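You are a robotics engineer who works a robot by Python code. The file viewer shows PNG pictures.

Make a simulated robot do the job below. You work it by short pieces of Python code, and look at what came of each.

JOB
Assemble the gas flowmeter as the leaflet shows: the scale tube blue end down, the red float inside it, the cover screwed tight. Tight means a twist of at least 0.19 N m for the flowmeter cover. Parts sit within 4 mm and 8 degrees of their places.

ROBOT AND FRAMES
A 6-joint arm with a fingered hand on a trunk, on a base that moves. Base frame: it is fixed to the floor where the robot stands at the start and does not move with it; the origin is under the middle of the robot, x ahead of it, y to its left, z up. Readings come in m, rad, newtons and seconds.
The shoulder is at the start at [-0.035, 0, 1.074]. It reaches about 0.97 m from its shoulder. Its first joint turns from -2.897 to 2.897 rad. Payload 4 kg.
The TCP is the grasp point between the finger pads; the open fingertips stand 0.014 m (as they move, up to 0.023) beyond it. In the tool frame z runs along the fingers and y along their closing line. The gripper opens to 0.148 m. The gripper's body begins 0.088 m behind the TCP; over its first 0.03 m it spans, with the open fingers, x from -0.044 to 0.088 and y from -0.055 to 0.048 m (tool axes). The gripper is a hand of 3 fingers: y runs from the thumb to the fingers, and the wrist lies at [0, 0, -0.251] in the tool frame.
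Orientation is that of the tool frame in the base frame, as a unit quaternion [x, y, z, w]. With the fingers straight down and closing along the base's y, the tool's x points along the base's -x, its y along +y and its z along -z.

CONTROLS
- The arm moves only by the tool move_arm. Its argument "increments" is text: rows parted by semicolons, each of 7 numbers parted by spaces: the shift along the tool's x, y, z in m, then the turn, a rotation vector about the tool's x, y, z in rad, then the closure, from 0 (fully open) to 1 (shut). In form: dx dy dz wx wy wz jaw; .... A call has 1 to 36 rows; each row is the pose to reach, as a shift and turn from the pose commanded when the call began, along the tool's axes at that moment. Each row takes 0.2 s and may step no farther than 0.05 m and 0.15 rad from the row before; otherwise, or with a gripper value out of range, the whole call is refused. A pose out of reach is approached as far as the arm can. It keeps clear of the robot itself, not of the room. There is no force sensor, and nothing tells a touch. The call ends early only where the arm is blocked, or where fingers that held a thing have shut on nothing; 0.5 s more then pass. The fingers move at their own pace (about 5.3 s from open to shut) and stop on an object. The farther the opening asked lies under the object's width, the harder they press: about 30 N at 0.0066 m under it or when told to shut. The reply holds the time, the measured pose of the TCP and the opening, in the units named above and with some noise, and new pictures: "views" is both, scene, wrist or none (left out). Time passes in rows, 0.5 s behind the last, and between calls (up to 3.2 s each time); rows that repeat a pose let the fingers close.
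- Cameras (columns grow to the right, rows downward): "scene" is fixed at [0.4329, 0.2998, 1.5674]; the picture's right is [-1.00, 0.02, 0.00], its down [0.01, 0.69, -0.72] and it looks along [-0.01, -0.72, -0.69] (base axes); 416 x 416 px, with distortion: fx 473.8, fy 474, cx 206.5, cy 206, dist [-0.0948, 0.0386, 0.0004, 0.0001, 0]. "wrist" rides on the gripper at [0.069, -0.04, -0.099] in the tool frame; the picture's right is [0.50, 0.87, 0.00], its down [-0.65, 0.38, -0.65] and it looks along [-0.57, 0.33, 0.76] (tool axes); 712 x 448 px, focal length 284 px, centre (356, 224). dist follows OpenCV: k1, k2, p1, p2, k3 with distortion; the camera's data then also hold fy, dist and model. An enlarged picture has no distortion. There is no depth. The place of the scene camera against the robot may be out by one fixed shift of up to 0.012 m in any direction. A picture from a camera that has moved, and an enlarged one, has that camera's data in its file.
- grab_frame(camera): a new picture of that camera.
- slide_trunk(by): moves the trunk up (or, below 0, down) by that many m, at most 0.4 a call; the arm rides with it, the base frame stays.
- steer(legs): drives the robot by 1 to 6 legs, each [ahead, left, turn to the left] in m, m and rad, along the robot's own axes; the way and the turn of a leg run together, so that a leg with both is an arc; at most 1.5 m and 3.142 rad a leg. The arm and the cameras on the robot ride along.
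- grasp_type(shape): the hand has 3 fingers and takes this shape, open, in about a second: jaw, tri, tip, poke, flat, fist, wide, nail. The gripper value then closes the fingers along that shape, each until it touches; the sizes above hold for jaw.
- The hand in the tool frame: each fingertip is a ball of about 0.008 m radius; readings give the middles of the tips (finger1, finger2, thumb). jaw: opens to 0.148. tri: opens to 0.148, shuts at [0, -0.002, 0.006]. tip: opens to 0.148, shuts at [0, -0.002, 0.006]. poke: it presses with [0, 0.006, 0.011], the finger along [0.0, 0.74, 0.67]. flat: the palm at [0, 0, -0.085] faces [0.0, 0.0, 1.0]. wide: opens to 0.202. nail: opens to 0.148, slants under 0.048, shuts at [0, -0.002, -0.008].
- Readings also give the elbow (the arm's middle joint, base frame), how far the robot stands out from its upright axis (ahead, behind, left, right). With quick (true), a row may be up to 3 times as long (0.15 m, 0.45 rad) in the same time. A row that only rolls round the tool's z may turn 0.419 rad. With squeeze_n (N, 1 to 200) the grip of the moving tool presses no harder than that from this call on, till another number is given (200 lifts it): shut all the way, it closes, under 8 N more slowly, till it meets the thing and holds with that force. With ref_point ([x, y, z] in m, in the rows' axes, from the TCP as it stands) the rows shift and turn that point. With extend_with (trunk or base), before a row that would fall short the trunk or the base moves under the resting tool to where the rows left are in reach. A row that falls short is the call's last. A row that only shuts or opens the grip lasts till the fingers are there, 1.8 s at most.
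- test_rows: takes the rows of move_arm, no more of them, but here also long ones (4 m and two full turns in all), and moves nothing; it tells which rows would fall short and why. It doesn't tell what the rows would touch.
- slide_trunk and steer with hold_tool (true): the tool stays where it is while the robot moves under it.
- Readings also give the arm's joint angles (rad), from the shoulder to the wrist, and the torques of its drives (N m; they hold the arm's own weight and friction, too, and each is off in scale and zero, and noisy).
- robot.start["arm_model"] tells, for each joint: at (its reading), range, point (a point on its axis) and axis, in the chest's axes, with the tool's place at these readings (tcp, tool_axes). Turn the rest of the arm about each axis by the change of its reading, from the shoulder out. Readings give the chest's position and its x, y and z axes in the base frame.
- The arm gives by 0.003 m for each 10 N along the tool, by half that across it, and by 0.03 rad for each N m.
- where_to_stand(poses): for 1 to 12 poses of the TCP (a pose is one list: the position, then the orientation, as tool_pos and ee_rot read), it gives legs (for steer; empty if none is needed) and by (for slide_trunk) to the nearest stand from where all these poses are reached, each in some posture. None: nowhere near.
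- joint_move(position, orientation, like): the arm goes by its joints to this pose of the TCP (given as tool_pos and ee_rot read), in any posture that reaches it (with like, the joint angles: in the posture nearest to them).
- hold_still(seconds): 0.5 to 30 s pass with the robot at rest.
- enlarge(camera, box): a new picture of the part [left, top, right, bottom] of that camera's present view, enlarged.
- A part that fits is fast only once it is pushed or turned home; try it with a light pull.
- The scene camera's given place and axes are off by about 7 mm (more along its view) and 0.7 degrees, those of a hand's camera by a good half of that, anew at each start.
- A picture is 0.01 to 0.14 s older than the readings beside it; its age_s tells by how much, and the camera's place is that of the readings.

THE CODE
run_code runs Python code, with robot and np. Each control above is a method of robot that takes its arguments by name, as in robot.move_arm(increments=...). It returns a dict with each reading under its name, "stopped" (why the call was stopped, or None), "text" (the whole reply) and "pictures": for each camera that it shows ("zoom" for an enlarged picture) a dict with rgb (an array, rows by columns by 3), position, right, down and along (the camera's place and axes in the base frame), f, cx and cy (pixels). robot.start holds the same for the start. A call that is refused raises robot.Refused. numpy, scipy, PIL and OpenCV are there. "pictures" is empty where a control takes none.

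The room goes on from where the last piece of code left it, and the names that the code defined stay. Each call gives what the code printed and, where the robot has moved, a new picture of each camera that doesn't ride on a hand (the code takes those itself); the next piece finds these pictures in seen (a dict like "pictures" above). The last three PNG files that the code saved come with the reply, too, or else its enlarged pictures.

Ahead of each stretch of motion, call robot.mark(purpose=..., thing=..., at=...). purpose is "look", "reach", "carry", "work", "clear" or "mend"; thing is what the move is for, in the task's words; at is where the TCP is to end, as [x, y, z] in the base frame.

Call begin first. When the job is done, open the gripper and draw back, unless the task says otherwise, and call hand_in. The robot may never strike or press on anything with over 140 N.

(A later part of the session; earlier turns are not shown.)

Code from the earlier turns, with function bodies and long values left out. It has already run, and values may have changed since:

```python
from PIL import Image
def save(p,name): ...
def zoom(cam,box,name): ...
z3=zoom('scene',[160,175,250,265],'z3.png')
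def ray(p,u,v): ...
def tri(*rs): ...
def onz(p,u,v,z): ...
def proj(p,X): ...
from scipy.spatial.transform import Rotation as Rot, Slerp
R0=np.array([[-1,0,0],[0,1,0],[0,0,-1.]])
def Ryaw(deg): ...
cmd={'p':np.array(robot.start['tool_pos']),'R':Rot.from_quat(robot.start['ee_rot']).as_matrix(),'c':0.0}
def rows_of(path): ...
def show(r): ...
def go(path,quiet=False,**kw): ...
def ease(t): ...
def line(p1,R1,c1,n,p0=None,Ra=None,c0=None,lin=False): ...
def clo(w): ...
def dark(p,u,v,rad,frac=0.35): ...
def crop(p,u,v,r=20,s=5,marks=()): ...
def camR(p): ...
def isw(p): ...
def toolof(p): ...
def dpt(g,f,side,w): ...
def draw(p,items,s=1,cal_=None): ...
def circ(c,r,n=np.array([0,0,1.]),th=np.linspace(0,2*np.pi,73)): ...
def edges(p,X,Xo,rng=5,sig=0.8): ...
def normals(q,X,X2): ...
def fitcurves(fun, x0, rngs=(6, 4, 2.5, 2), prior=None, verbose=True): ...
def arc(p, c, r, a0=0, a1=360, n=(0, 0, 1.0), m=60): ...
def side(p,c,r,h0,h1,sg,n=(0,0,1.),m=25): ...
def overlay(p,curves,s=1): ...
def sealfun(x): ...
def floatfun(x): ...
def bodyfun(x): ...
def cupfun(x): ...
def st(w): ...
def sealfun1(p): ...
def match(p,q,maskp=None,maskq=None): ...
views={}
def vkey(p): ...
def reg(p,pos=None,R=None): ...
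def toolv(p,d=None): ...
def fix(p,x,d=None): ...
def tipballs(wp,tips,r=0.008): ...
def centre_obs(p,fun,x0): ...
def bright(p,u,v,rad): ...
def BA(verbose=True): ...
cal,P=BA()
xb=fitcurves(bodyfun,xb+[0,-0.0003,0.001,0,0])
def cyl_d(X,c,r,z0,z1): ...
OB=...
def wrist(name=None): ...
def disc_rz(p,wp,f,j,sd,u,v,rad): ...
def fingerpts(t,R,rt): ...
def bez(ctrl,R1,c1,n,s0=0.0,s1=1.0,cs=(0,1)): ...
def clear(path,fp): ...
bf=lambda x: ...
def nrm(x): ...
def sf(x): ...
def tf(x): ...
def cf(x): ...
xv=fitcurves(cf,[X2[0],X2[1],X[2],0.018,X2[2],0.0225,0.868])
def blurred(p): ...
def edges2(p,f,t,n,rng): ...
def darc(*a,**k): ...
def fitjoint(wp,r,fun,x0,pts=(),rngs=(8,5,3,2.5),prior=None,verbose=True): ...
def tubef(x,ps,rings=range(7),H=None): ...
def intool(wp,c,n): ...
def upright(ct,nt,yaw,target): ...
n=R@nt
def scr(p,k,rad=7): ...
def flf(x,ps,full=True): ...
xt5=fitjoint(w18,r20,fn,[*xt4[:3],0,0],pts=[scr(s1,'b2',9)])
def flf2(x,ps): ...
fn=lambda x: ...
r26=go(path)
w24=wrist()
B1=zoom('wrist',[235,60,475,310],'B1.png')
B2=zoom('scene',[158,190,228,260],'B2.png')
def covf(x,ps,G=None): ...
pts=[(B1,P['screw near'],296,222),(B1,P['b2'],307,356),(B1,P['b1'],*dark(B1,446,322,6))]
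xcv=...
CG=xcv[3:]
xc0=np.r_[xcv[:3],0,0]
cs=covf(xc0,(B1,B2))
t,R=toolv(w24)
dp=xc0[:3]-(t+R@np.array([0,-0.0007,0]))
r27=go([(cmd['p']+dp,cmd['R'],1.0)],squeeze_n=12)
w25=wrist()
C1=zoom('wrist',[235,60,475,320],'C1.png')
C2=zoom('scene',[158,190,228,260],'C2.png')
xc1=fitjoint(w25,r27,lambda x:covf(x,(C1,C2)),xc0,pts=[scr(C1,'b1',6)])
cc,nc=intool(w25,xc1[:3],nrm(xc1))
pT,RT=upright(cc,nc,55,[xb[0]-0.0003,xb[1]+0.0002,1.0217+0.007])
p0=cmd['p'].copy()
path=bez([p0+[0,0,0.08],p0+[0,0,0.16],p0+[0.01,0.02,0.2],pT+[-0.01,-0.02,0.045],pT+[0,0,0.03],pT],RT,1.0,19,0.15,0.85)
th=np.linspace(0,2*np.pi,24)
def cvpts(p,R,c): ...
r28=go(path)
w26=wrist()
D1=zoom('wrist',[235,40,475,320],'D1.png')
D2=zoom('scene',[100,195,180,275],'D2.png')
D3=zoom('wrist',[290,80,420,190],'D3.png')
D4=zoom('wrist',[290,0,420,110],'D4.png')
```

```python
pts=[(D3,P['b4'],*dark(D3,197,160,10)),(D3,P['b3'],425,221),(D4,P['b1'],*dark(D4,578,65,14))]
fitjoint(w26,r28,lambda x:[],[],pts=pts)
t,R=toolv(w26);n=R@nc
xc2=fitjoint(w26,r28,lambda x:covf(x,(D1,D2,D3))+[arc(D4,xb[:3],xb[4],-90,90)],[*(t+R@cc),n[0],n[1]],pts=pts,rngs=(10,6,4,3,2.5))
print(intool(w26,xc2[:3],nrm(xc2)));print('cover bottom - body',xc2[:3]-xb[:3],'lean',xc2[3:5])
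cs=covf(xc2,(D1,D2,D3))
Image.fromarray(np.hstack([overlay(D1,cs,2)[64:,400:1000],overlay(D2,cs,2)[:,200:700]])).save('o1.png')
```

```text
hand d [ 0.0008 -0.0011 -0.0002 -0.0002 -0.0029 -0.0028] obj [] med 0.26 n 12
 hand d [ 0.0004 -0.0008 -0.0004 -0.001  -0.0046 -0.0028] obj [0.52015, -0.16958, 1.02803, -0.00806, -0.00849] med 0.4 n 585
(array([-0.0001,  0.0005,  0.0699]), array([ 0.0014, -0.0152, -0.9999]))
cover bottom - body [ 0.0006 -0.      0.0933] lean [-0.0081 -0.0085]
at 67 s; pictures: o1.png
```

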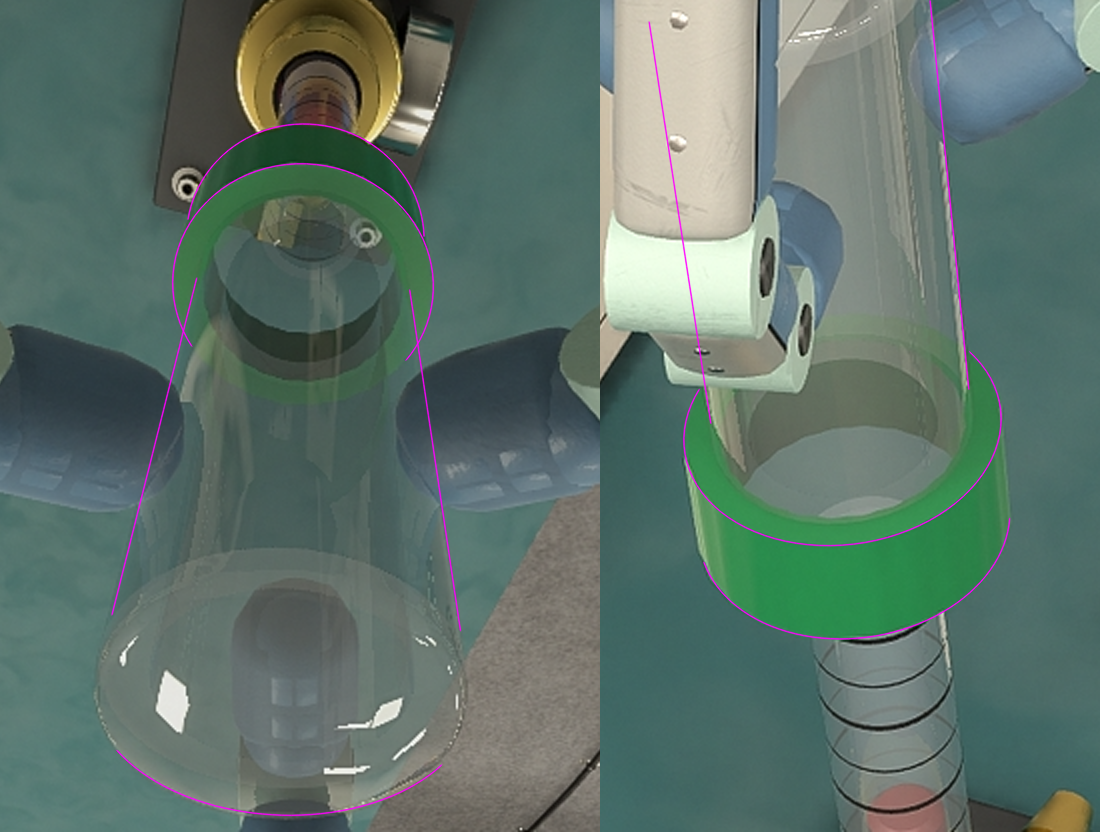

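```python
def correct(xc,target,gain=1.0):
    n=nrm(xc);dR=Rot.from_rotvec(gain*np.cross(n,[0,0,1.])).as_matrix()
    return np.array(target)+dR@(cmd['p']-xc[:3]),dR@cmd['R']
p1,R1=correct(xc2,[xb[0],xb[1],xb[2]+0.003],0.8)
r29=go(line(p1,R1,1.0,9))
w27=wrist();views[vkey(w27)]['d']=views[vkey(w26)]['d'].copy()
E1=zoom('wrist',[235,40,475,320],'E1.png');E2=zoom('scene',[108,240,183,315],'E2.png');E3=zoom('wrist',[270,60,440,210],'E3.png')
cc,nc=intool(w26,xc2[:3],nrm(xc2))
for k in ('b1','b2','b3','b4'): print(k,proj(fix(E3,cal),P[k]),proj(fix(w27,cal),P[k]))
```

```text
stopped None | t 69.6 pos [0.5181, -0.1685, 1.0096] rot [-0.461, 0.887, -0.006, 0.002] w 0.0323
 cmd [ 0.5186 -0.1685  1.0079]  err [-0.0005  0.      0.0017]  rot err [-0.0017 -0.0004 -0.0014]
 tips [[0.0198, 0.0112, -0.0086], [-0.0197, 0.011, -0.0093], [0.0003, -0.0243, -0.0094]]
 q [0.316, 0.44, 0.0, 1.379, 0.052, 1.152, -2.862] tau [1.09, -18.82, -0.55, -8.06, 0.16, -0.05, -0.11] base [-0.0014, -0.0014, -0.001] chest [-0.0635, -0.0003, 1.0799]
b1 [[563.61   -88.0844]] [[424.5086  30.5098]]
b2 [[ 275.2385 -185.6955]] [[327.9546  -2.1729]]
b3 [[409.8621 345.172 ]] [[373.0299 175.5749]]
b4 [[198.385  293.4428]] [[302.2221 158.2547]]
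at 70 s; pictures: scene, E1.png, E2.png, E3.png
```

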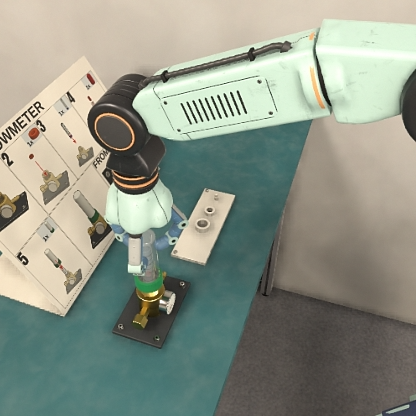

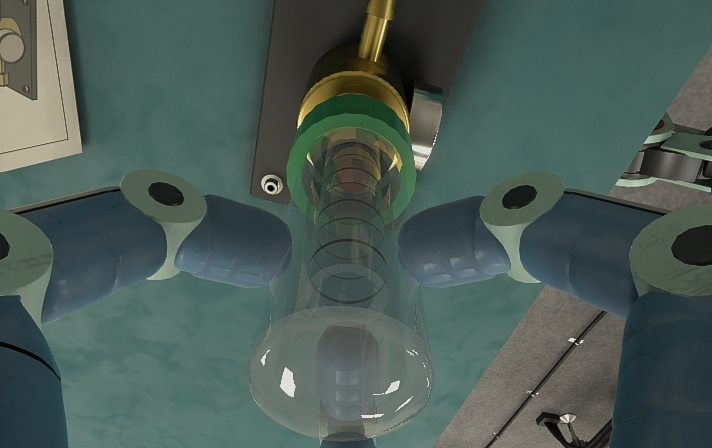

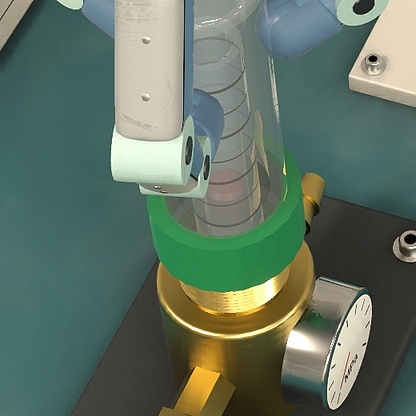

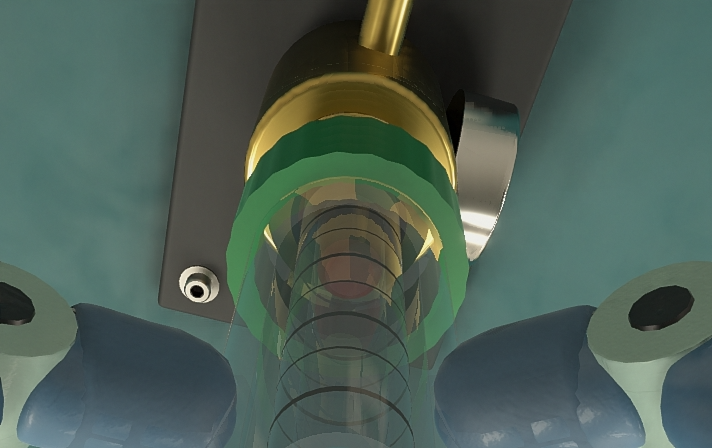

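```python
E4=zoom('wrist',[330,0,460,80],'E4.png')
pts=[(E3,P['b4'],*dark(E3,197,292,9)),scr(E4,'b1',18)]
fitjoint(w27,r29,lambda x:tubef(xt5,(E3,),(2,4,5,6)),[],pts=pts)
t,R=toolv(w27);n=R@nc
xc3=fitjoint(w27,r29,lambda x:covf(x,(E1,E2,E3))+tubef(xt5,(E3,),(2,4,5,6)),[*(t+R@cc),n[0],n[1]],pts=pts,rngs=(6,4,3,2.5))
print(intool(w27,xc3[:3],nrm(xc3)));print('cover bottom - body',xc3[:3]-xb[:3],'lean',xc3[3:5])
cs=covf(xc3,(E1,E2,E3))
Image.fromarray(np.hstack([overlay(E1,cs,2)[64:,400:1000],overlay(E2,cs,2)[:,200:700]])).save('o1.png')
```

```text
hand d [ 0.0003 -0.0006  0.0007 -0.0025 -0.002   0.0002] obj [] med 0.32 n 98
 hand d [ 0.0003 -0.0004  0.0002 -0.0039 -0.0015  0.0007] obj [0.51923, -0.16921, 0.93812, 0.001, 0.00067] med 0.41 n 606
(array([-0.0002,  0.0005,  0.07  ]), array([ 0.002 , -0.015 , -0.9999]))
cover bottom - body [-0.0003  0.0004  0.0034] lean [0.001  0.0007]
at 70 s; pictures: E4.png, o1.png
```

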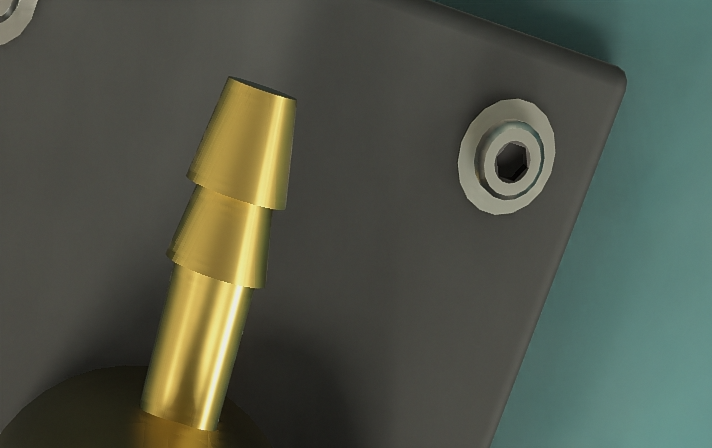

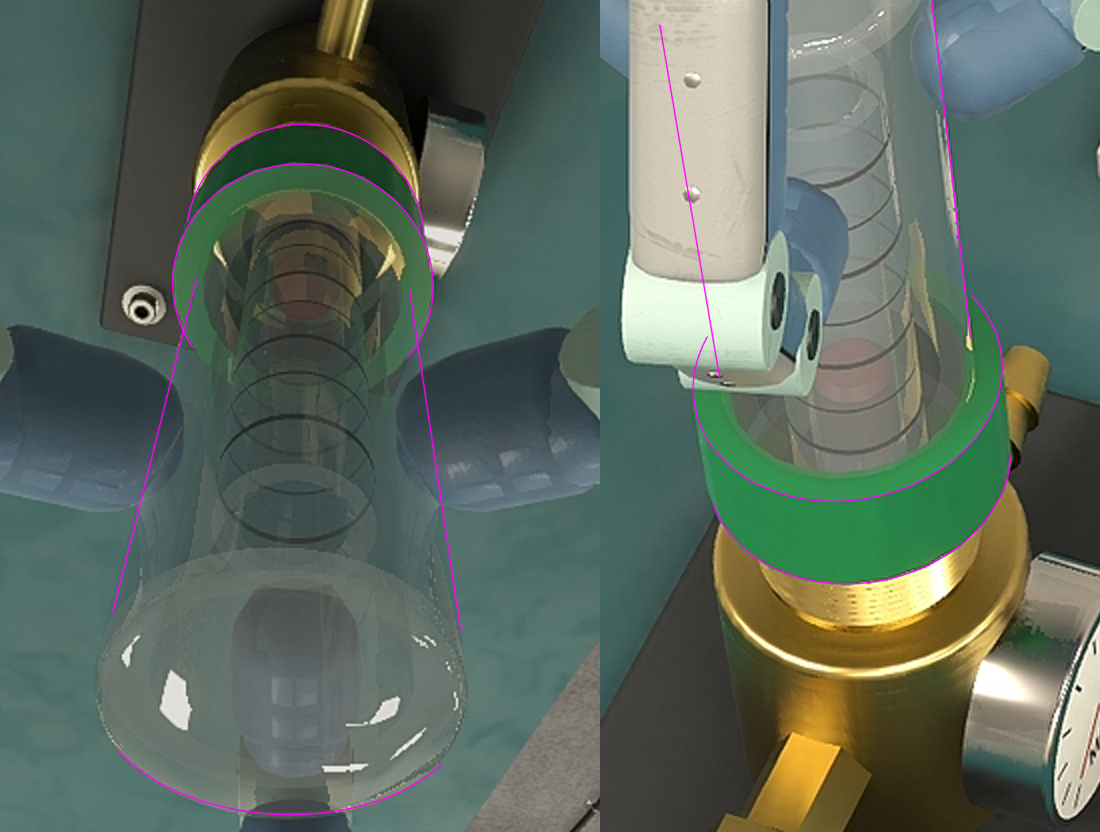

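```python
def ringfit(x0,name='ring.png'):
    z=zoom('scene',[112,250,182,320],name)
    fn=lambda x:[arc(z,[x[0],xb[1],x[1]],0.0225,-85,85),arc(z,[x[0],xb[1],x[1]+0.02],0.0225,-60,60)]+[side(z,[x[0],xb[1],x[1]],0.0225,0.002,0.018,s) for s in (1,-1)]
    x=fitcurves(fn,[xb[0],x0],rngs=(12,8,4,2.5));return x,z
p1=cmd['p']+[0.0003,-0.0003,-0.0095]
r30=go([(np.r_[p1[:2],p[2]],R,c) for p,R,c in line(p1,cmd['R'],1.0,4)])
x,z=ringfit(0.9286)
```

```text
stopped None | t 70.8 pos [0.5182, -0.1696, 0.9992] rot [-0.461, 0.888, -0.007, 0.003] w 0.0324
 cmd [ 0.5189 -0.1688  0.9984]  err [-0.0007 -0.0008  0.0008]  rot err [-0.0026 -0.0031 -0.0023]
 tips [[0.0198, 0.0112, -0.0086], [-0.0197, 0.011, -0.0093], [0.0003, -0.0243, -0.0094]]
 q [0.314, 0.449, 0.0, 1.391, 0.052, 1.131, -2.862] tau [1.27, -18.48, -0.53, -8.46, 0.16, -0.05, -0.11] base [-0.0014, -0.0014, -0.001] chest [-0.0635, -0.0003, 1.0799]
  fit [0.51997, 0.92833] med 0.26 n 170
at 71 s; pictures: scene, ring.png
```

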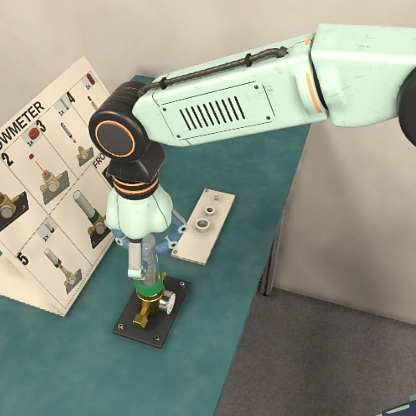

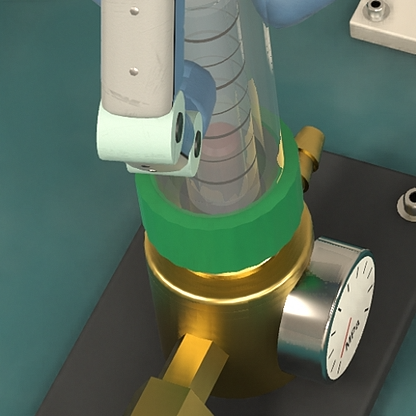

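```python
r31=go(line(cmd['p']+[-0.0002,0,-0.006],cmd['R'],1.0,3))
x,z=ringfit(0.9235)
```

```text
stopped None | t 71.8 pos [0.5187, -0.1692, 0.9944] rot [-0.463, 0.887, -0.006, 0.004] w 0.0326
 cmd [ 0.5187 -0.1688  0.9924]  err [ 0.     -0.0004  0.002 ]  rot err [ 0.0001 -0.004   0.0022]
 tips [[0.0198, 0.0112, -0.0086], [-0.0197, 0.011, -0.0093], [0.0003, -0.0243, -0.0094]]
 q [0.314, 0.452, 0.0, 1.401, 0.052, 1.115, -2.862] tau [1.21, -18.14, -0.53, -8.12, 0.21, 0.04, -0.13] base [-0.0014, -0.0014, -0.001] chest [-0.0635, -0.0003, 1.0799]
  fit [0.5195, 0.92304] med 0.27 n 170
at 72 s; pictures: scene, ring.png
```

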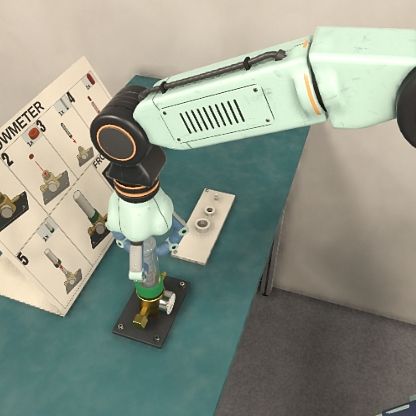

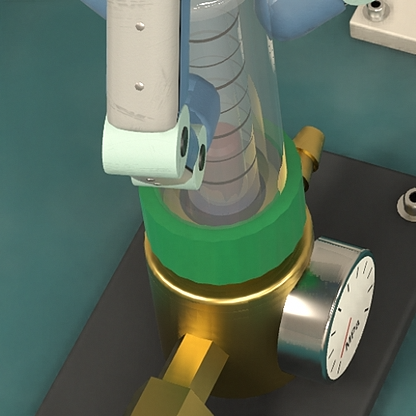

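```python
r32=go(line(cmd['p']+[0,0,-0.0015],cmd['R'],1.0,1))
x,z=ringfit(0.9225)
```

```text
stopped None | t 72.2 pos [0.5187, -0.1693, 0.9939] rot [-0.463, 0.887, -0.006, 0.004] w 0.0328
 cmd [ 0.5187 -0.1688  0.9909]  err [ 0.     -0.0005  0.003 ]  rot err [ 0.0001 -0.004   0.0022]
 tips [[0.0198, 0.0112, -0.0086], [-0.0197, 0.011, -0.0093], [0.0003, -0.0243, -0.0094]]
 q [0.314, 0.452, 0.0, 1.401, 0.052, 1.114, -2.862] tau [1.04, -16.1, -0.53, -6.34, 0.19, 0.05, -0.13] base [-0.0014, -0.0014, -0.001] chest [-0.0637, -0.0002, 1.08]
  fit [0.51951, 0.92303] med 0.25 n 169
at 72 s; pictures: scene, ring.png
```

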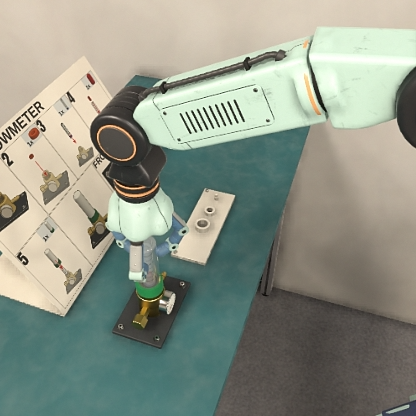

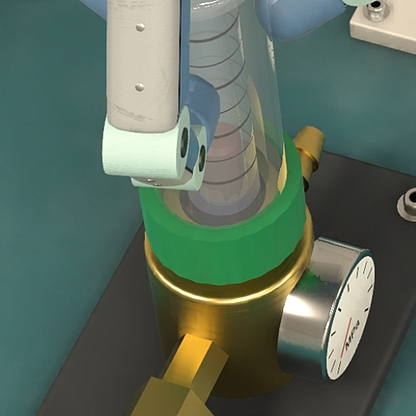

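```python
cc,nc=intool(w27,xc3[:3],nrm(xc3))
wk=wrist();K0=zoom('wrist',[295,85,415,175],'K0.png')
def screw(deg,dz,n=None,c=1.0):
    n=n or int(np.ceil(abs(np.radians(deg))/0.14));ax=cmd['p']+cmd['R']@cc;out=[]
    for i in range(1,n+1):
        dR=Rot.from_euler('z',-deg*i/n,degrees=True).as_matrix()
        out.append((ax+dR@(cmd['p']-ax)+[0,0,dz*i/n],dR@cmd['R'],c))
    return out
path=screw(180,-0.001)
print(robot.test_rows(increments=rows_of(path))['text'])
robot.mark(purpose='work',thing='cover',at=[0.5195,-0.1695,0.989])
r33=go(path);turned=180
x,z=ringfit(0.922)
wk=wrist();K1=zoom('wrist',[295,85,415,175],'K1.png')
```

```text
every row is in reach
fingertips at the last pose, as now bent (base frame): [[0.54, -0.16, 1.0], [0.517, -0.192, 1.0], [0.499, -0.156, 1.0]]
stopped None | t 77.2 pos [0.5187, -0.17, 0.9919] rot [0.888, 0.461, -0.003, -0.005] w 0.033
 cmd [ 0.5192 -0.169   0.9899]  err [-0.0005 -0.001   0.002 ]  rot err [-0.001   0.0013 -0.0023]
 tips [[0.0198, 0.0112, -0.0086], [-0.0197, 0.011, -0.0093], [0.0003, -0.0243, -0.0094]]
 q [0.319, 0.473, 0.0, 1.368, 0.061, 1.15, 0.272] tau [1.47, -16.44, -0.47, -6.43, 0.2, 0.26, -0.05] base [-0.0014, -0.0014, -0.001] chest [-0.0636, -0.0002, 1.0799]
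  fit [0.51952, 0.92227] med 0.27 n 170
at 77 s; pictures: scene, K0.png, ring.png, K1.png
```

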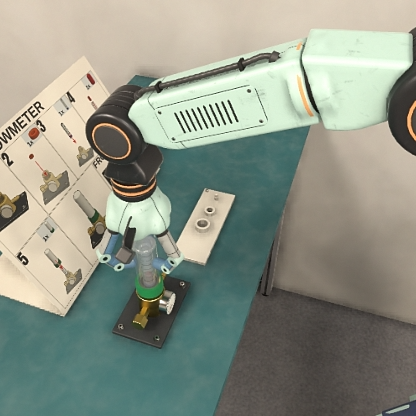

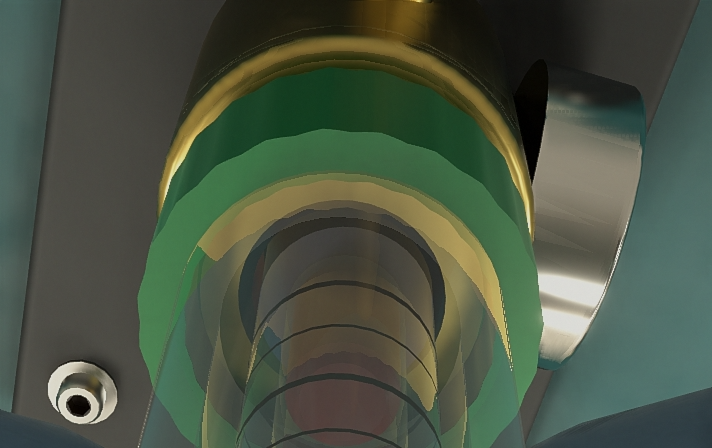

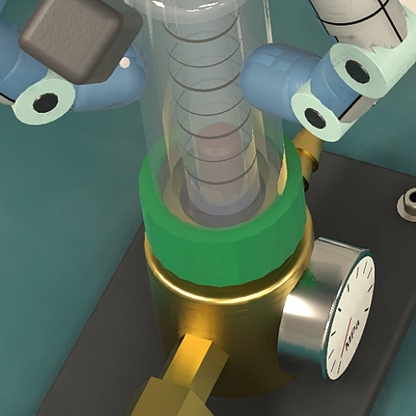

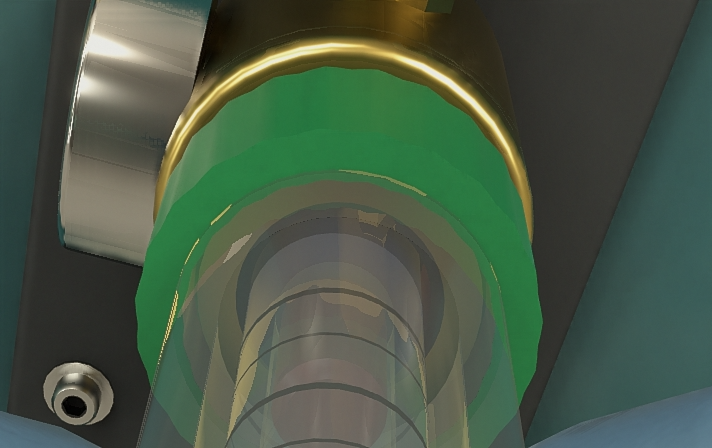

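```python
r34=go(screw(90,-0.0015/4+0.0002));turned+=90
x,z=ringfit(0.922)
wk=wrist();K2=zoom('wrist',[295,85,415,175],'K2.png')
```

```text
stopped None | t 79.9 pos [0.5186, -0.1713, 0.9912] rot [0.954, -0.301, 0.003, -0.003] w 0.033
 cmd [ 0.5189 -0.1692  0.9898]  err [-0.0003 -0.0021  0.0014]  rot err [-0.0047 -0.0004 -0.0005]
 tips [[0.0198, 0.0112, -0.0086], [-0.0197, 0.011, -0.0093], [0.0003, -0.0243, -0.0094]]
 q [0.321, 0.461, 0.0, 1.393, 0.068, 1.122, 1.836] tau [-0.05, -17.37, -0.47, -6.42, 0.65, 0.13, -0.08] base [-0.0014, -0.0014, -0.001] chest [-0.0637, -0.0005, 1.0799]
  fit [0.51954, 0.9219] med 0.27 n 167
at 80 s; pictures: scene, ring.png, K2.png
```

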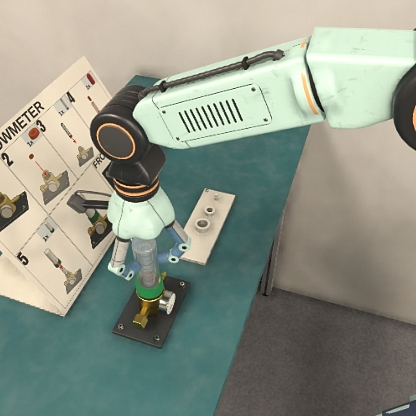

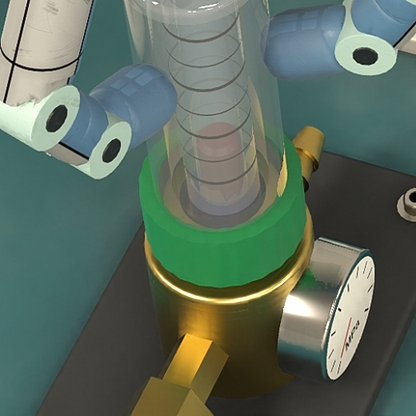

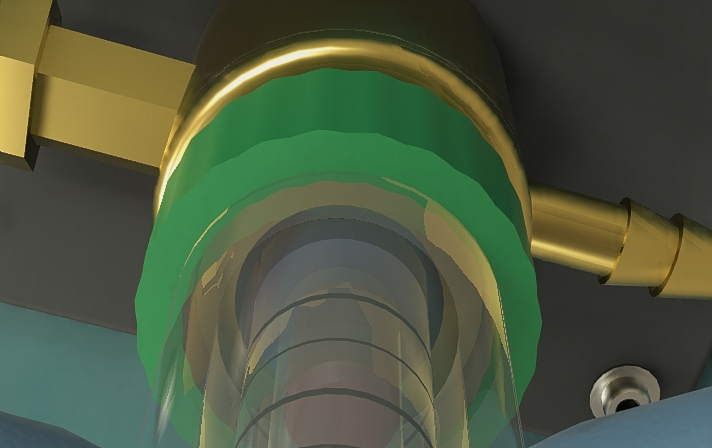

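```python
path=screw(61,0.0)
path=[(p+np.array([0.0001,-0.0003,0])*(i+1)/len(path),R,c) for i,(p,R,c) in enumerate(path)]
print(robot.test_rows(increments=rows_of(path))['text'])
r35=go(path);turned+=61
x,z=ringfit(0.9216)
wk=wrist();K3=zoom('wrist',[295,85,415,175],'K3.png')
```

```text
every row is in reach
fingertips at the last pose, as now bent (base frame): [[0.505, -0.189, 1.0], [0.51, -0.149, 1.0], [0.542, -0.172, 1.0]]
stopped None | t 81.8 pos [0.5186, -0.1708, 0.9907] rot [-0.669, 0.743, -0.004, 0.005] w 0.0331
 cmd [ 0.5188 -0.1693  0.9898]  err [-0.0002 -0.0015  0.0009]  rot err [ 0.0027 -0.0018 -0.    ]
 tips [[0.0199, 0.0102, -0.0089], [-0.0197, 0.011, -0.0093], [0.0003, -0.0243, -0.0094]]
 q [0.319, 0.456, 0.0, 1.403, 0.061, 1.114, 2.908] tau [1.28, -17.13, -0.55, -6.72, 0.03, 0.13, -0.06] base [-0.0014, -0.0014, -0.001] chest [-0.0636, -0.0002, 1.0799]
  fit [0.5195, 0.92165] med 0.48 n 170
at 82 s; pictures: scene, ring.png, K3.png
```

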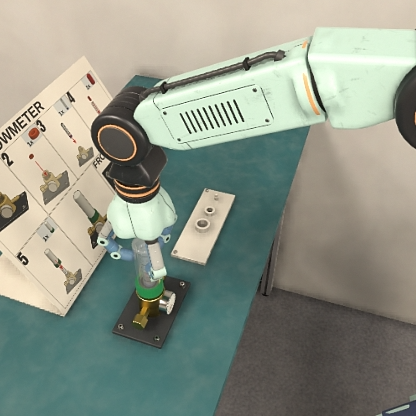

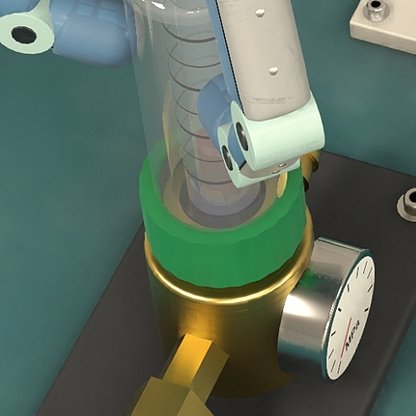

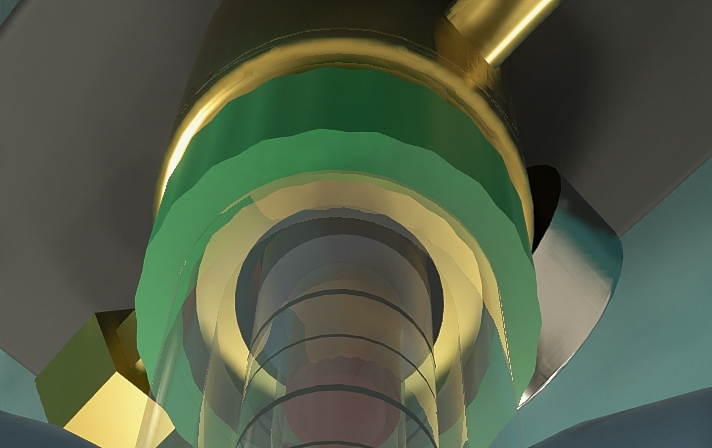

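```python
def yawof(R): return Rot.from_matrix(R@R0.T).as_euler('zyx',degrees=True)[0]
y0=yawof(cmd['R']);print(y0)
pA=np.array([0.5188,-0.1688,0.9912]);RA=Ryaw(y0)
op=line(pA,RA,clo(0.047),3,c0=clo(0.034),lin=True)
back=331.0;n=17
prof=np.r_[0.4,0.8,np.ones(n-4),0.8,0.4];prof=np.cumsum(prof)/prof.sum()
roll=[(pA,Ryaw(y0+back*s),clo(0.047)) for s in prof]
print(np.radians(back)*np.diff(prof).max())
print(robot.test_rows(increments=rows_of(op+roll))['text'])
robot.mark(purpose='reach',thing='cover (new grip for more turning)',at=pA.tolist())
r36=go(op+roll)
w30=wrist()
F1=zoom('wrist',[235,40,475,320],'F1.png');x,z=ringfit(0.9216)
pts=[scr(F1,'b4',8)]
F4=zoom('wrist',[340,0,470,80],'F4.png');pts.append(scr(F4,'b1',20))
xc5=fitjoint(w30,r36,lambda x:covf([xb[0],xb[1],x[0],0,0],(F1,z)),[0.9218],pts=pts)
print(intool(w30,[xb[0],xb[1],1.0],np.array([0,0,1.])))
```

```text
84.00236157402742
0.3751324561104697
would fall short: row 13, 14, 15, 16, 17, 18, 19, 20 (row 13: joint 6 at its end (1 is at the shoulder); short by 0.002 m and 2.705 rad; another posture of the arm reaches the last pose; with extend_with the robot looks for a place from which the rows are in reach)
fingertips at the last pose, as now bent (base frame): [[0.499, -0.18, 1.001], [0.521, -0.147, 1.001], [0.538, -0.183, 1.001]]
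stopped None | t 86.1 pos [0.519, -0.1692, 0.9917] rot [-0.465, 0.885, -0.001, 0.001] w 0.0478
 cmd [ 0.5188 -0.1688  0.9912]  err [ 0.0002 -0.0004  0.0005]  rot err [-0.0009 -0.0027  0.0076]
 tips [[0.0281, 0.0152, -0.0081], [-0.0279, 0.0169, -0.0083], [0.0001, -0.0319, -0.0078]]
 q [0.316, 0.464, 0.0, 1.386, 0.058, 1.131, -2.875] tau [0.81, -18.59, -0.47, -7.59, 0.16, -0.05, -0.1] base [-0.0014, -0.0014, -0.001] chest [-0.0635, -0.0003, 1.0799]
  fit [0.51946, 0.92167] med 0.27 n 167
 hand d [ 0.0007 -0.0002 -0.0002 -0.0072 -0.0008  0.0064] obj [0.92167] med 0.42 n 369
(array([ 0.0005, -0.0004, -0.009 ]), array([ 0.0055, -0.0048, -1.    ]))
at 86 s; pictures: scene, F1.png, ring.png, F4.png
```

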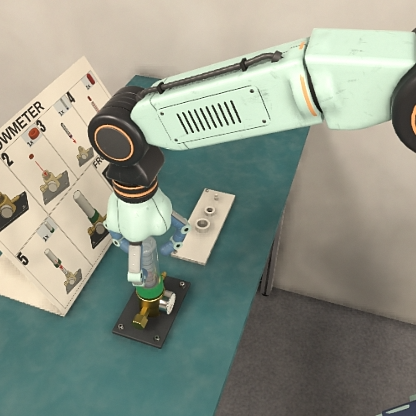

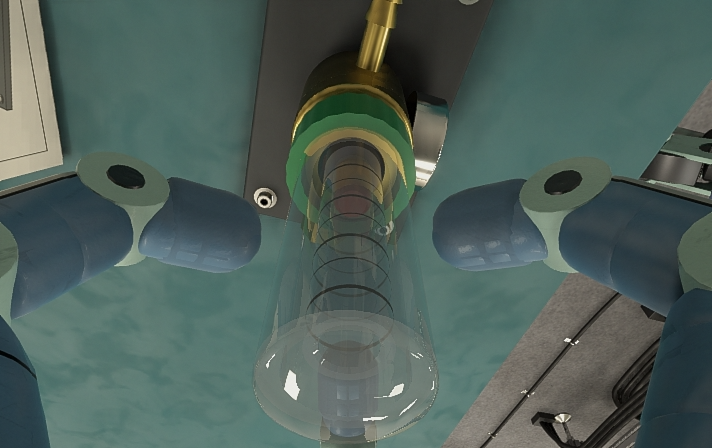

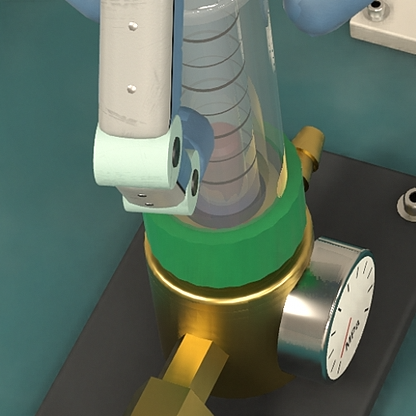

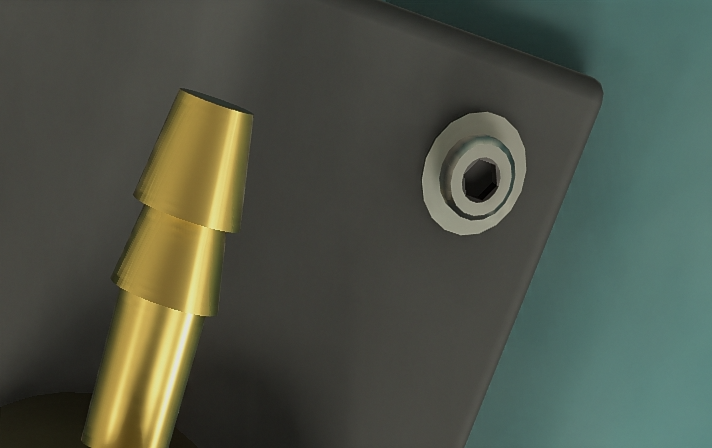

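```python
robot.mark(purpose='work',thing='cover',at=[0.519,-0.169,0.990])
r37=go([(np.array([0.5188,-0.1690,0.9912]),cmd['R'],1.0)],squeeze_n=8)
wk=wrist();K4=zoom('wrist',[295,85,415,175],'K4.png')
cc=np.array([0,-0.0006,0.0695])
r38=go(screw(90,-0.0008));turned+=90
x,z=ringfit(0.9214)
wk=wrist();K5=zoom('wrist',[295,85,415,175],'K5.png')
```

```text
stopped None | t 87.8 pos [0.5187, -0.1692, 0.9913] rot [-0.463, 0.887, 0.0, 0.0] w 0.0325
 cmd [ 0.5188 -0.169   0.9912]  err [-0.0001 -0.0002  0.0001]  rot err [0.     0.     0.0022]
 tips [[0.02, 0.0122, -0.0077], [-0.0199, 0.0112, -0.0083], [0.0001, -0.0235, -0.0085]]
 q [0.316, 0.463, 0.0, 1.389, 0.058, 1.127, -2.869] tau [1.31, -20.17, -0.57, -8.99, 0.18, -0.28, -0.09] base [-0.0014, -0.0014, -0.001] chest [-0.0635, -0.0003, 1.0799]
stopped None | t 90.7 pos [0.5191, -0.1679, 0.9925] rot [0.3, 0.954, -0.001, 0.001] w 0.0324
 cmd [ 0.5196 -0.1689  0.9904]  err [-0.0005  0.001   0.0021]  rot err [-0.0025 -0.0013  0.0015]
 tips [[0.0201, 0.0106, -0.0088], [-0.0199, 0.0114, -0.0079], [-0.0003, -0.0248, -0.0095]]
 q [0.314, 0.463, 0.0, 1.389, 0.054, 1.124, -1.292] tau [1.47, -18.91, -0.57, -8.81, 0.23, 0.06, -0.1] base [-0.0014, -0.0014, -0.001] chest [-0.0635, -0.0003, 1.0799]
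  fit [0.51951, 0.92131] med 0.49 n 170
at 91 s; pictures: scene, K4.png, ring.png, K5.png
```

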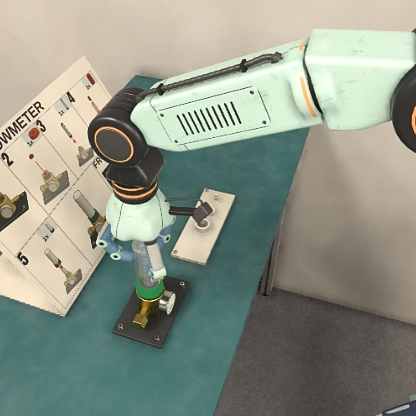

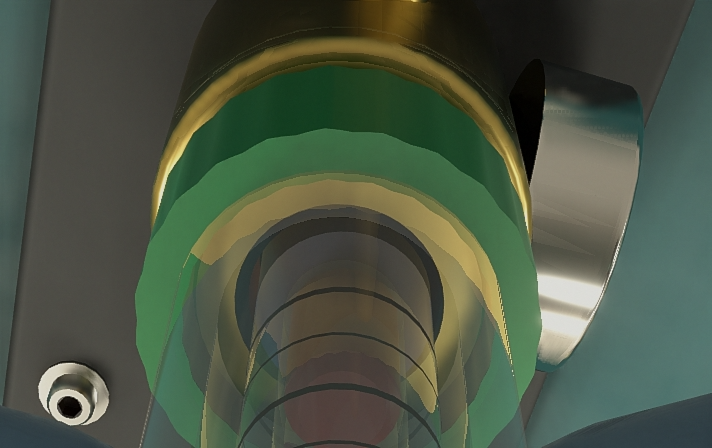

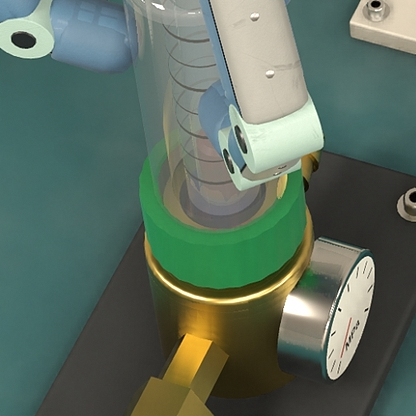

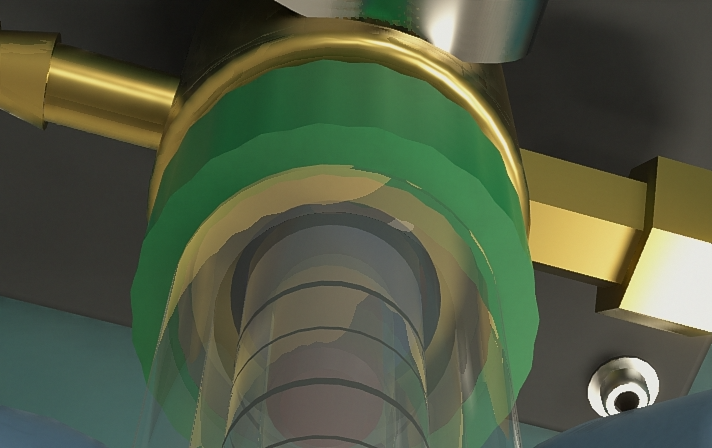

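```python
zc=x[1]
for step in (120,120):
    r=go(screw(step,-0.0015*step/360));turned+=step
    x,z=ringfit(zc-0.0004);dz=x[1]-zc;zc=x[1]
    wk=wrist();K6=zoom('wrist',[295,85,415,175],'K6.png')
    print('turned',turned,'sank',dz,'tau7',r['joint torques'][6])
    if r['stopped'] or r['joint torques'][6]>0.0 or dz>-0.0015*step/360*0.8: break
```

```text
stopped None | t 94.1 pos [0.5192, -0.1713, 0.9917] rot [0.977, 0.215, 0.001, 0.0] w 0.0326
 cmd [ 0.5195 -0.1699  0.9899]  err [-0.0003 -0.0014  0.0018]  rot err [ 0.0004 -0.002  -0.0032]
 tips [[0.0214, 0.0115, -0.0075], [-0.021, 0.0111, -0.0088], [0.0005, -0.0254, -0.0086]]
 q [0.319, 0.466, 0.0, 1.384, 0.061, 1.129, 0.798] tau [1.0, -20.12, -0.41, -8.89, 0.34, -0.23, -0.07] base [-0.0014, -0.0014, -0.001] chest [-0.0635, -0.0004, 1.0799]
  fit [0.51951, 0.92079] med 0.26 n 170
turned 541 sank -0.0005127600968233281 tau7 -0.07
stopped None | t 97.6 pos [0.5175, -0.1705, 0.9909] rot [-0.674, 0.738, -0.002, 0.002] w 0.0324
 cmd [ 0.5187 -0.1693  0.9894]  err [-0.0012 -0.0012  0.0015]  rot err [-0.0002 -0.0057 -0.0034]
 tips [[0.0204, 0.0113, -0.008], [-0.021, 0.011, -0.0082], [0.0002, -0.0252, -0.009]]
 q [0.319, 0.461, 0.0, 1.396, 0.061, 1.119, 2.89] tau [1.27, -19.57, -0.55, -8.4, 0.18, -0.26, -0.05] base [-0.0014, -0.0014, -0.001] chest [-0.0635, -0.0003, 1.0799]
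  fit [0.51951, 0.92029] med 0.26 n 170
turned 661 sank -0.0005059901834674196 tau7 -0.05
at 98 s; pictures: scene, ring.png, K6.png
```

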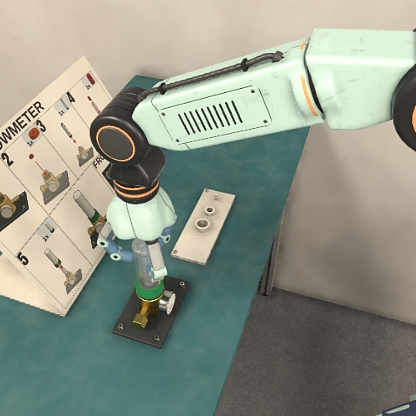

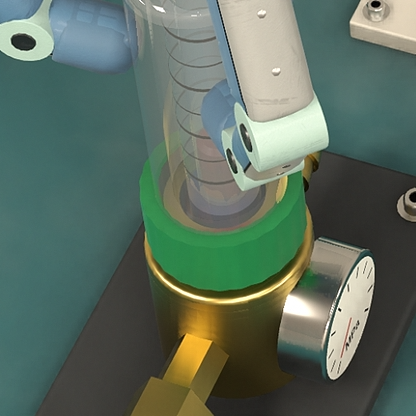

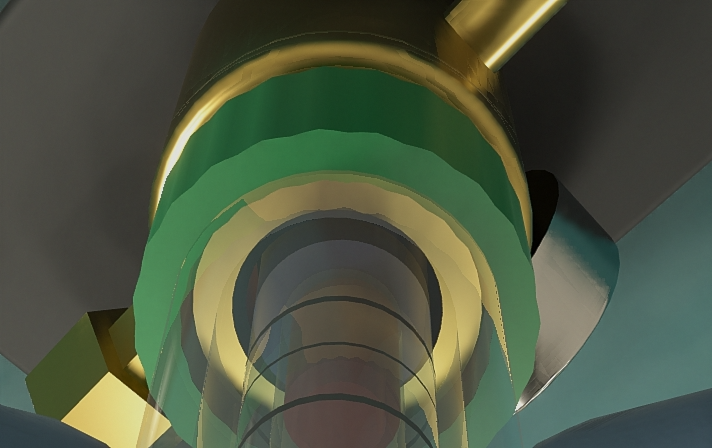

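```python
y0=yawof(cmd['R'])
pA=np.array([0.5188,-0.1690,0.9900]);RA=Ryaw(y0)
op=line(pA,RA,clo(0.047),3,c0=clo(0.034),lin=True)
back=330.0
roll=[(pA,Ryaw(y0+back*s),clo(0.047)) for s in prof]
robot.mark(purpose='reach',thing='cover (new grip for more turning)',at=pA.tolist())
r=go(op+roll+[(pA,roll[-1][1],1.0)])
x,z=ringfit(zc);zc=x[1]
wk=wrist();K7=zoom('wrist',[295,85,415,175],'K7.png')
robot.mark(purpose='work',thing='cover',at=[0.519,-0.169,0.989])
r=go(screw(80,-0.0010));turned+=80
x,z=ringfit(zc-0.0003);print('turned',turned,'sank',x[1]-zc,'tau7',r['joint torques'][6]);zc=x[1]
wk=wrist();K8=zoom('wrist',[295,85,415,175],'K8.png')
```

```text
stopped None | t 104.3 pos [0.5178, -0.1703, 0.9914] rot [-0.46, 0.888, 0.0, 0.0] w 0.032
 cmd [ 0.5188 -0.169   0.99  ]  err [-0.001  -0.0013  0.0014]  rot err [ 0.      0.     -0.0041]
 tips [[0.0204, 0.0113, -0.008], [-0.0205, 0.0119, -0.0079], [0.0004, -0.0247, -0.0096]]
 q [0.318, 0.466, 0.0, 1.388, 0.058, 1.129, -2.866] tau [1.59, -20.1, -0.57, -8.73, 0.06, -0.43, -0.1] base [-0.0014, -0.0014, -0.001] chest [-0.0636, -0.0002, 1.0799]
  fit [0.51952, 0.92027] med 0.48 n 170
stopped None | t 106.7 pos [0.5198, -0.1701, 0.9913] rot [0.216, 0.976, 0.001, 0.001] w 0.0316
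 cmd [ 0.5195 -0.1688  0.989 ]  err [ 0.0003 -0.0013  0.0023]  rot err [ 0.0015 -0.0024  0.0007]
 tips [[0.0197, 0.0118, -0.0082], [-0.0212, 0.0111, -0.0076], [0.0004, -0.0247, -0.0096]]
 q [0.316, 0.464, 0.0, 1.389, 0.059, 1.126, -1.473] tau [1.04, -19.0, -0.54, -8.23, 0.06, -0.22, -0.07] base [-0.0014, -0.0014, -0.001] chest [-0.0635, -0.0003, 1.0799]
  fit [0.51947, 0.91997] med 0.47 n 170
turned 741 sank -0.0003011288479627394 tau7 -0.07
at 107 s; pictures: scene, K7.png, ring.png, K8.png
```

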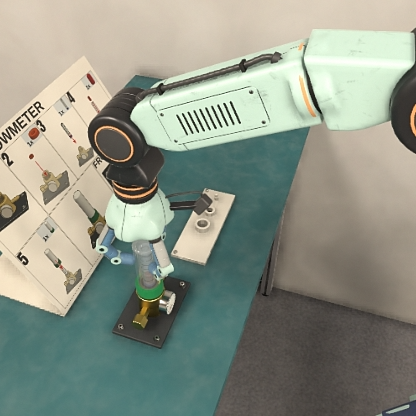

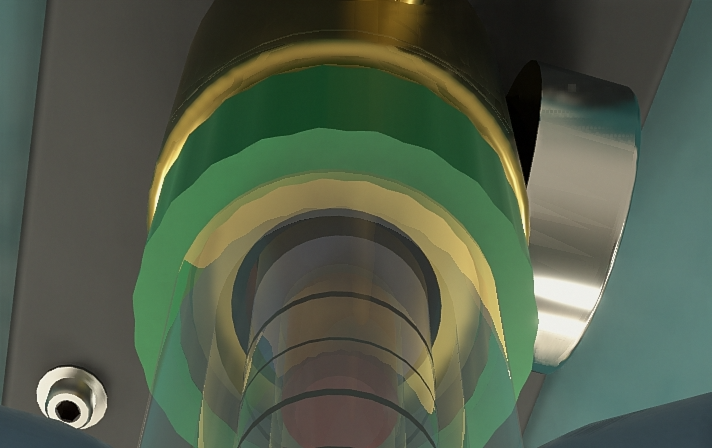

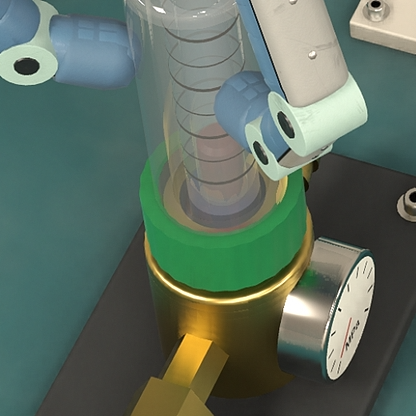

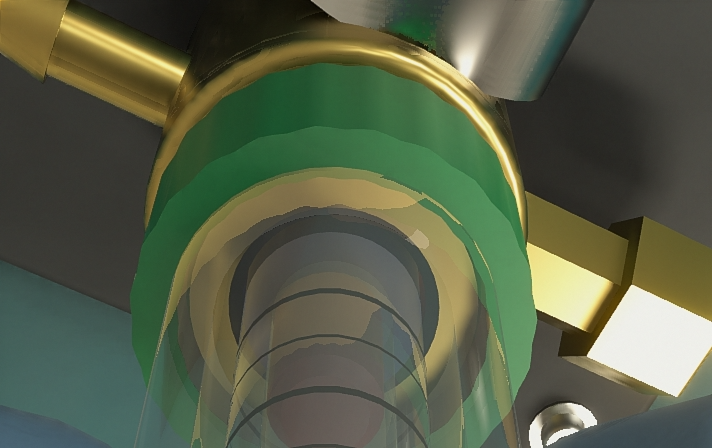

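```python
for step in (64,64,64,58):
    r=go(screw(step,-0.0015*step/360));turned+=step
    x,z=ringfit(zc-0.0002);dz=x[1]-zc;zc=x[1]
    wk=wrist();K9=zoom('wrist',[295,85,415,175],'K9.png')
    print('turned',turned,'sank',dz,'tau7',r['joint torques'][6])
    if r['stopped'] or r['joint torques'][6]>0.0 or dz>-0.0015*step/360*0.7: break
```

```text
stopped None | t 108.8 pos [0.5203, -0.1689, 0.9897] rot [0.702, 0.712, 0.0, 0.0] w 0.0316
 cmd [ 0.5199 -0.1693  0.9887]  err [0.0004 0.0004 0.001 ]  rot err [ 0.      0.     -0.0034]
 tips [[0.0207, 0.0108, -0.008], [-0.0204, 0.011, -0.0082], [-0.0003, -0.0248, -0.0089]]
 q [0.316, 0.468, 0.0, 1.384, 0.058, 1.127, -0.351] tau [1.18, -18.35, -0.48, -8.21, 0.1, 0.12, -0.05] base [-0.0014, -0.0014, -0.001] chest [-0.0635, -0.0003, 1.0799]
  fit [0.51944, 0.9197] med 0.25 n 170
turned 805 sank -0.00026612970287576143 tau7 -0.05
stopped None | t 111.0 pos [0.52, -0.1702, 0.9883] rot [0.973, 0.232, 0.002, 0.0] w 0.0317
 cmd [ 0.5196 -0.1699  0.9885]  err [ 0.0004 -0.0003 -0.0002]  rot err [ 0.0009 -0.0039 -0.0031]
 tips [[0.0207, 0.0108, -0.008], [-0.0204, 0.011, -0.0082], [-0.0003, -0.0248, -0.0089]]
 q [0.318, 0.468, 0.0, 1.388, 0.059, 1.124, 0.763] tau [1.14, -18.53, -0.56, -8.03, 0.28, 0.02, -0.11] base [-0.0014, -0.0014, -0.001] chest [-0.0635, -0.0003, 1.0799]
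  fit [0.51952, 0.9194] med 0.26 n 169
turned 869 sank -0.0003036763863702996 tau7 -0.11
stopped None | t 113.0 pos [0.5187, -0.171, 0.9901] rot [0.948, -0.318, 0.0, -0.001] w 0.0317
 cmd [ 0.5189 -0.1698  0.9882]  err [-0.0002 -0.0012  0.0019]  rot err [ 0.0019 -0.0006 -0.0016]
 tips [[0.0207, 0.0108, -0.008], [-0.0214, 0.0105, -0.0084], [-0.0003, -0.0248, -0.0089]]
 q [0.319, 0.466, 0.0, 1.389, 0.061, 1.126, 1.876] tau [1.35, -19.23, -0.58, -7.88, 0.24, -0.17, -0.08] base [-0.0014, -0.0014, -0.001] chest [-0.0636, -0.0003, 1.0799]
  fit [0.51951, 0.91917] med 0.44 n 170
turned 933 sank -0.00022662896022573875 tau7 -0.08
stopped None | t 114.9 pos [0.5185, -0.1693, 0.9897] rot [-0.675, 0.738, -0.001, 0.003] w 0.0318
 cmd [ 0.5187 -0.1693  0.988 ]  err [-0.0002 -0.      0.0017]  rot err [ 0.0026 -0.0058 -0.0019]
 tips [[0.0207, 0.0108, -0.008], [-0.0202, 0.0124, -0.0084], [-0.0005, -0.0232, -0.0095]]
 q [0.319, 0.464, 0.0, 1.395, 0.063, 1.119, 2.889] tau [0.88, -18.87, -0.51, -9.18, 0.26, -0.66, -0.1] base [-0.0014, -0.0014, -0.001] chest [-0.0638, -0.0002, 1.0799]
  fit [0.51953, 0.91891] med 0.26 n 170
turned 991 sank -0.00025736719873004077 tau7 -0.1
at 115 s; pictures: scene, ring.png, K9.png
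```

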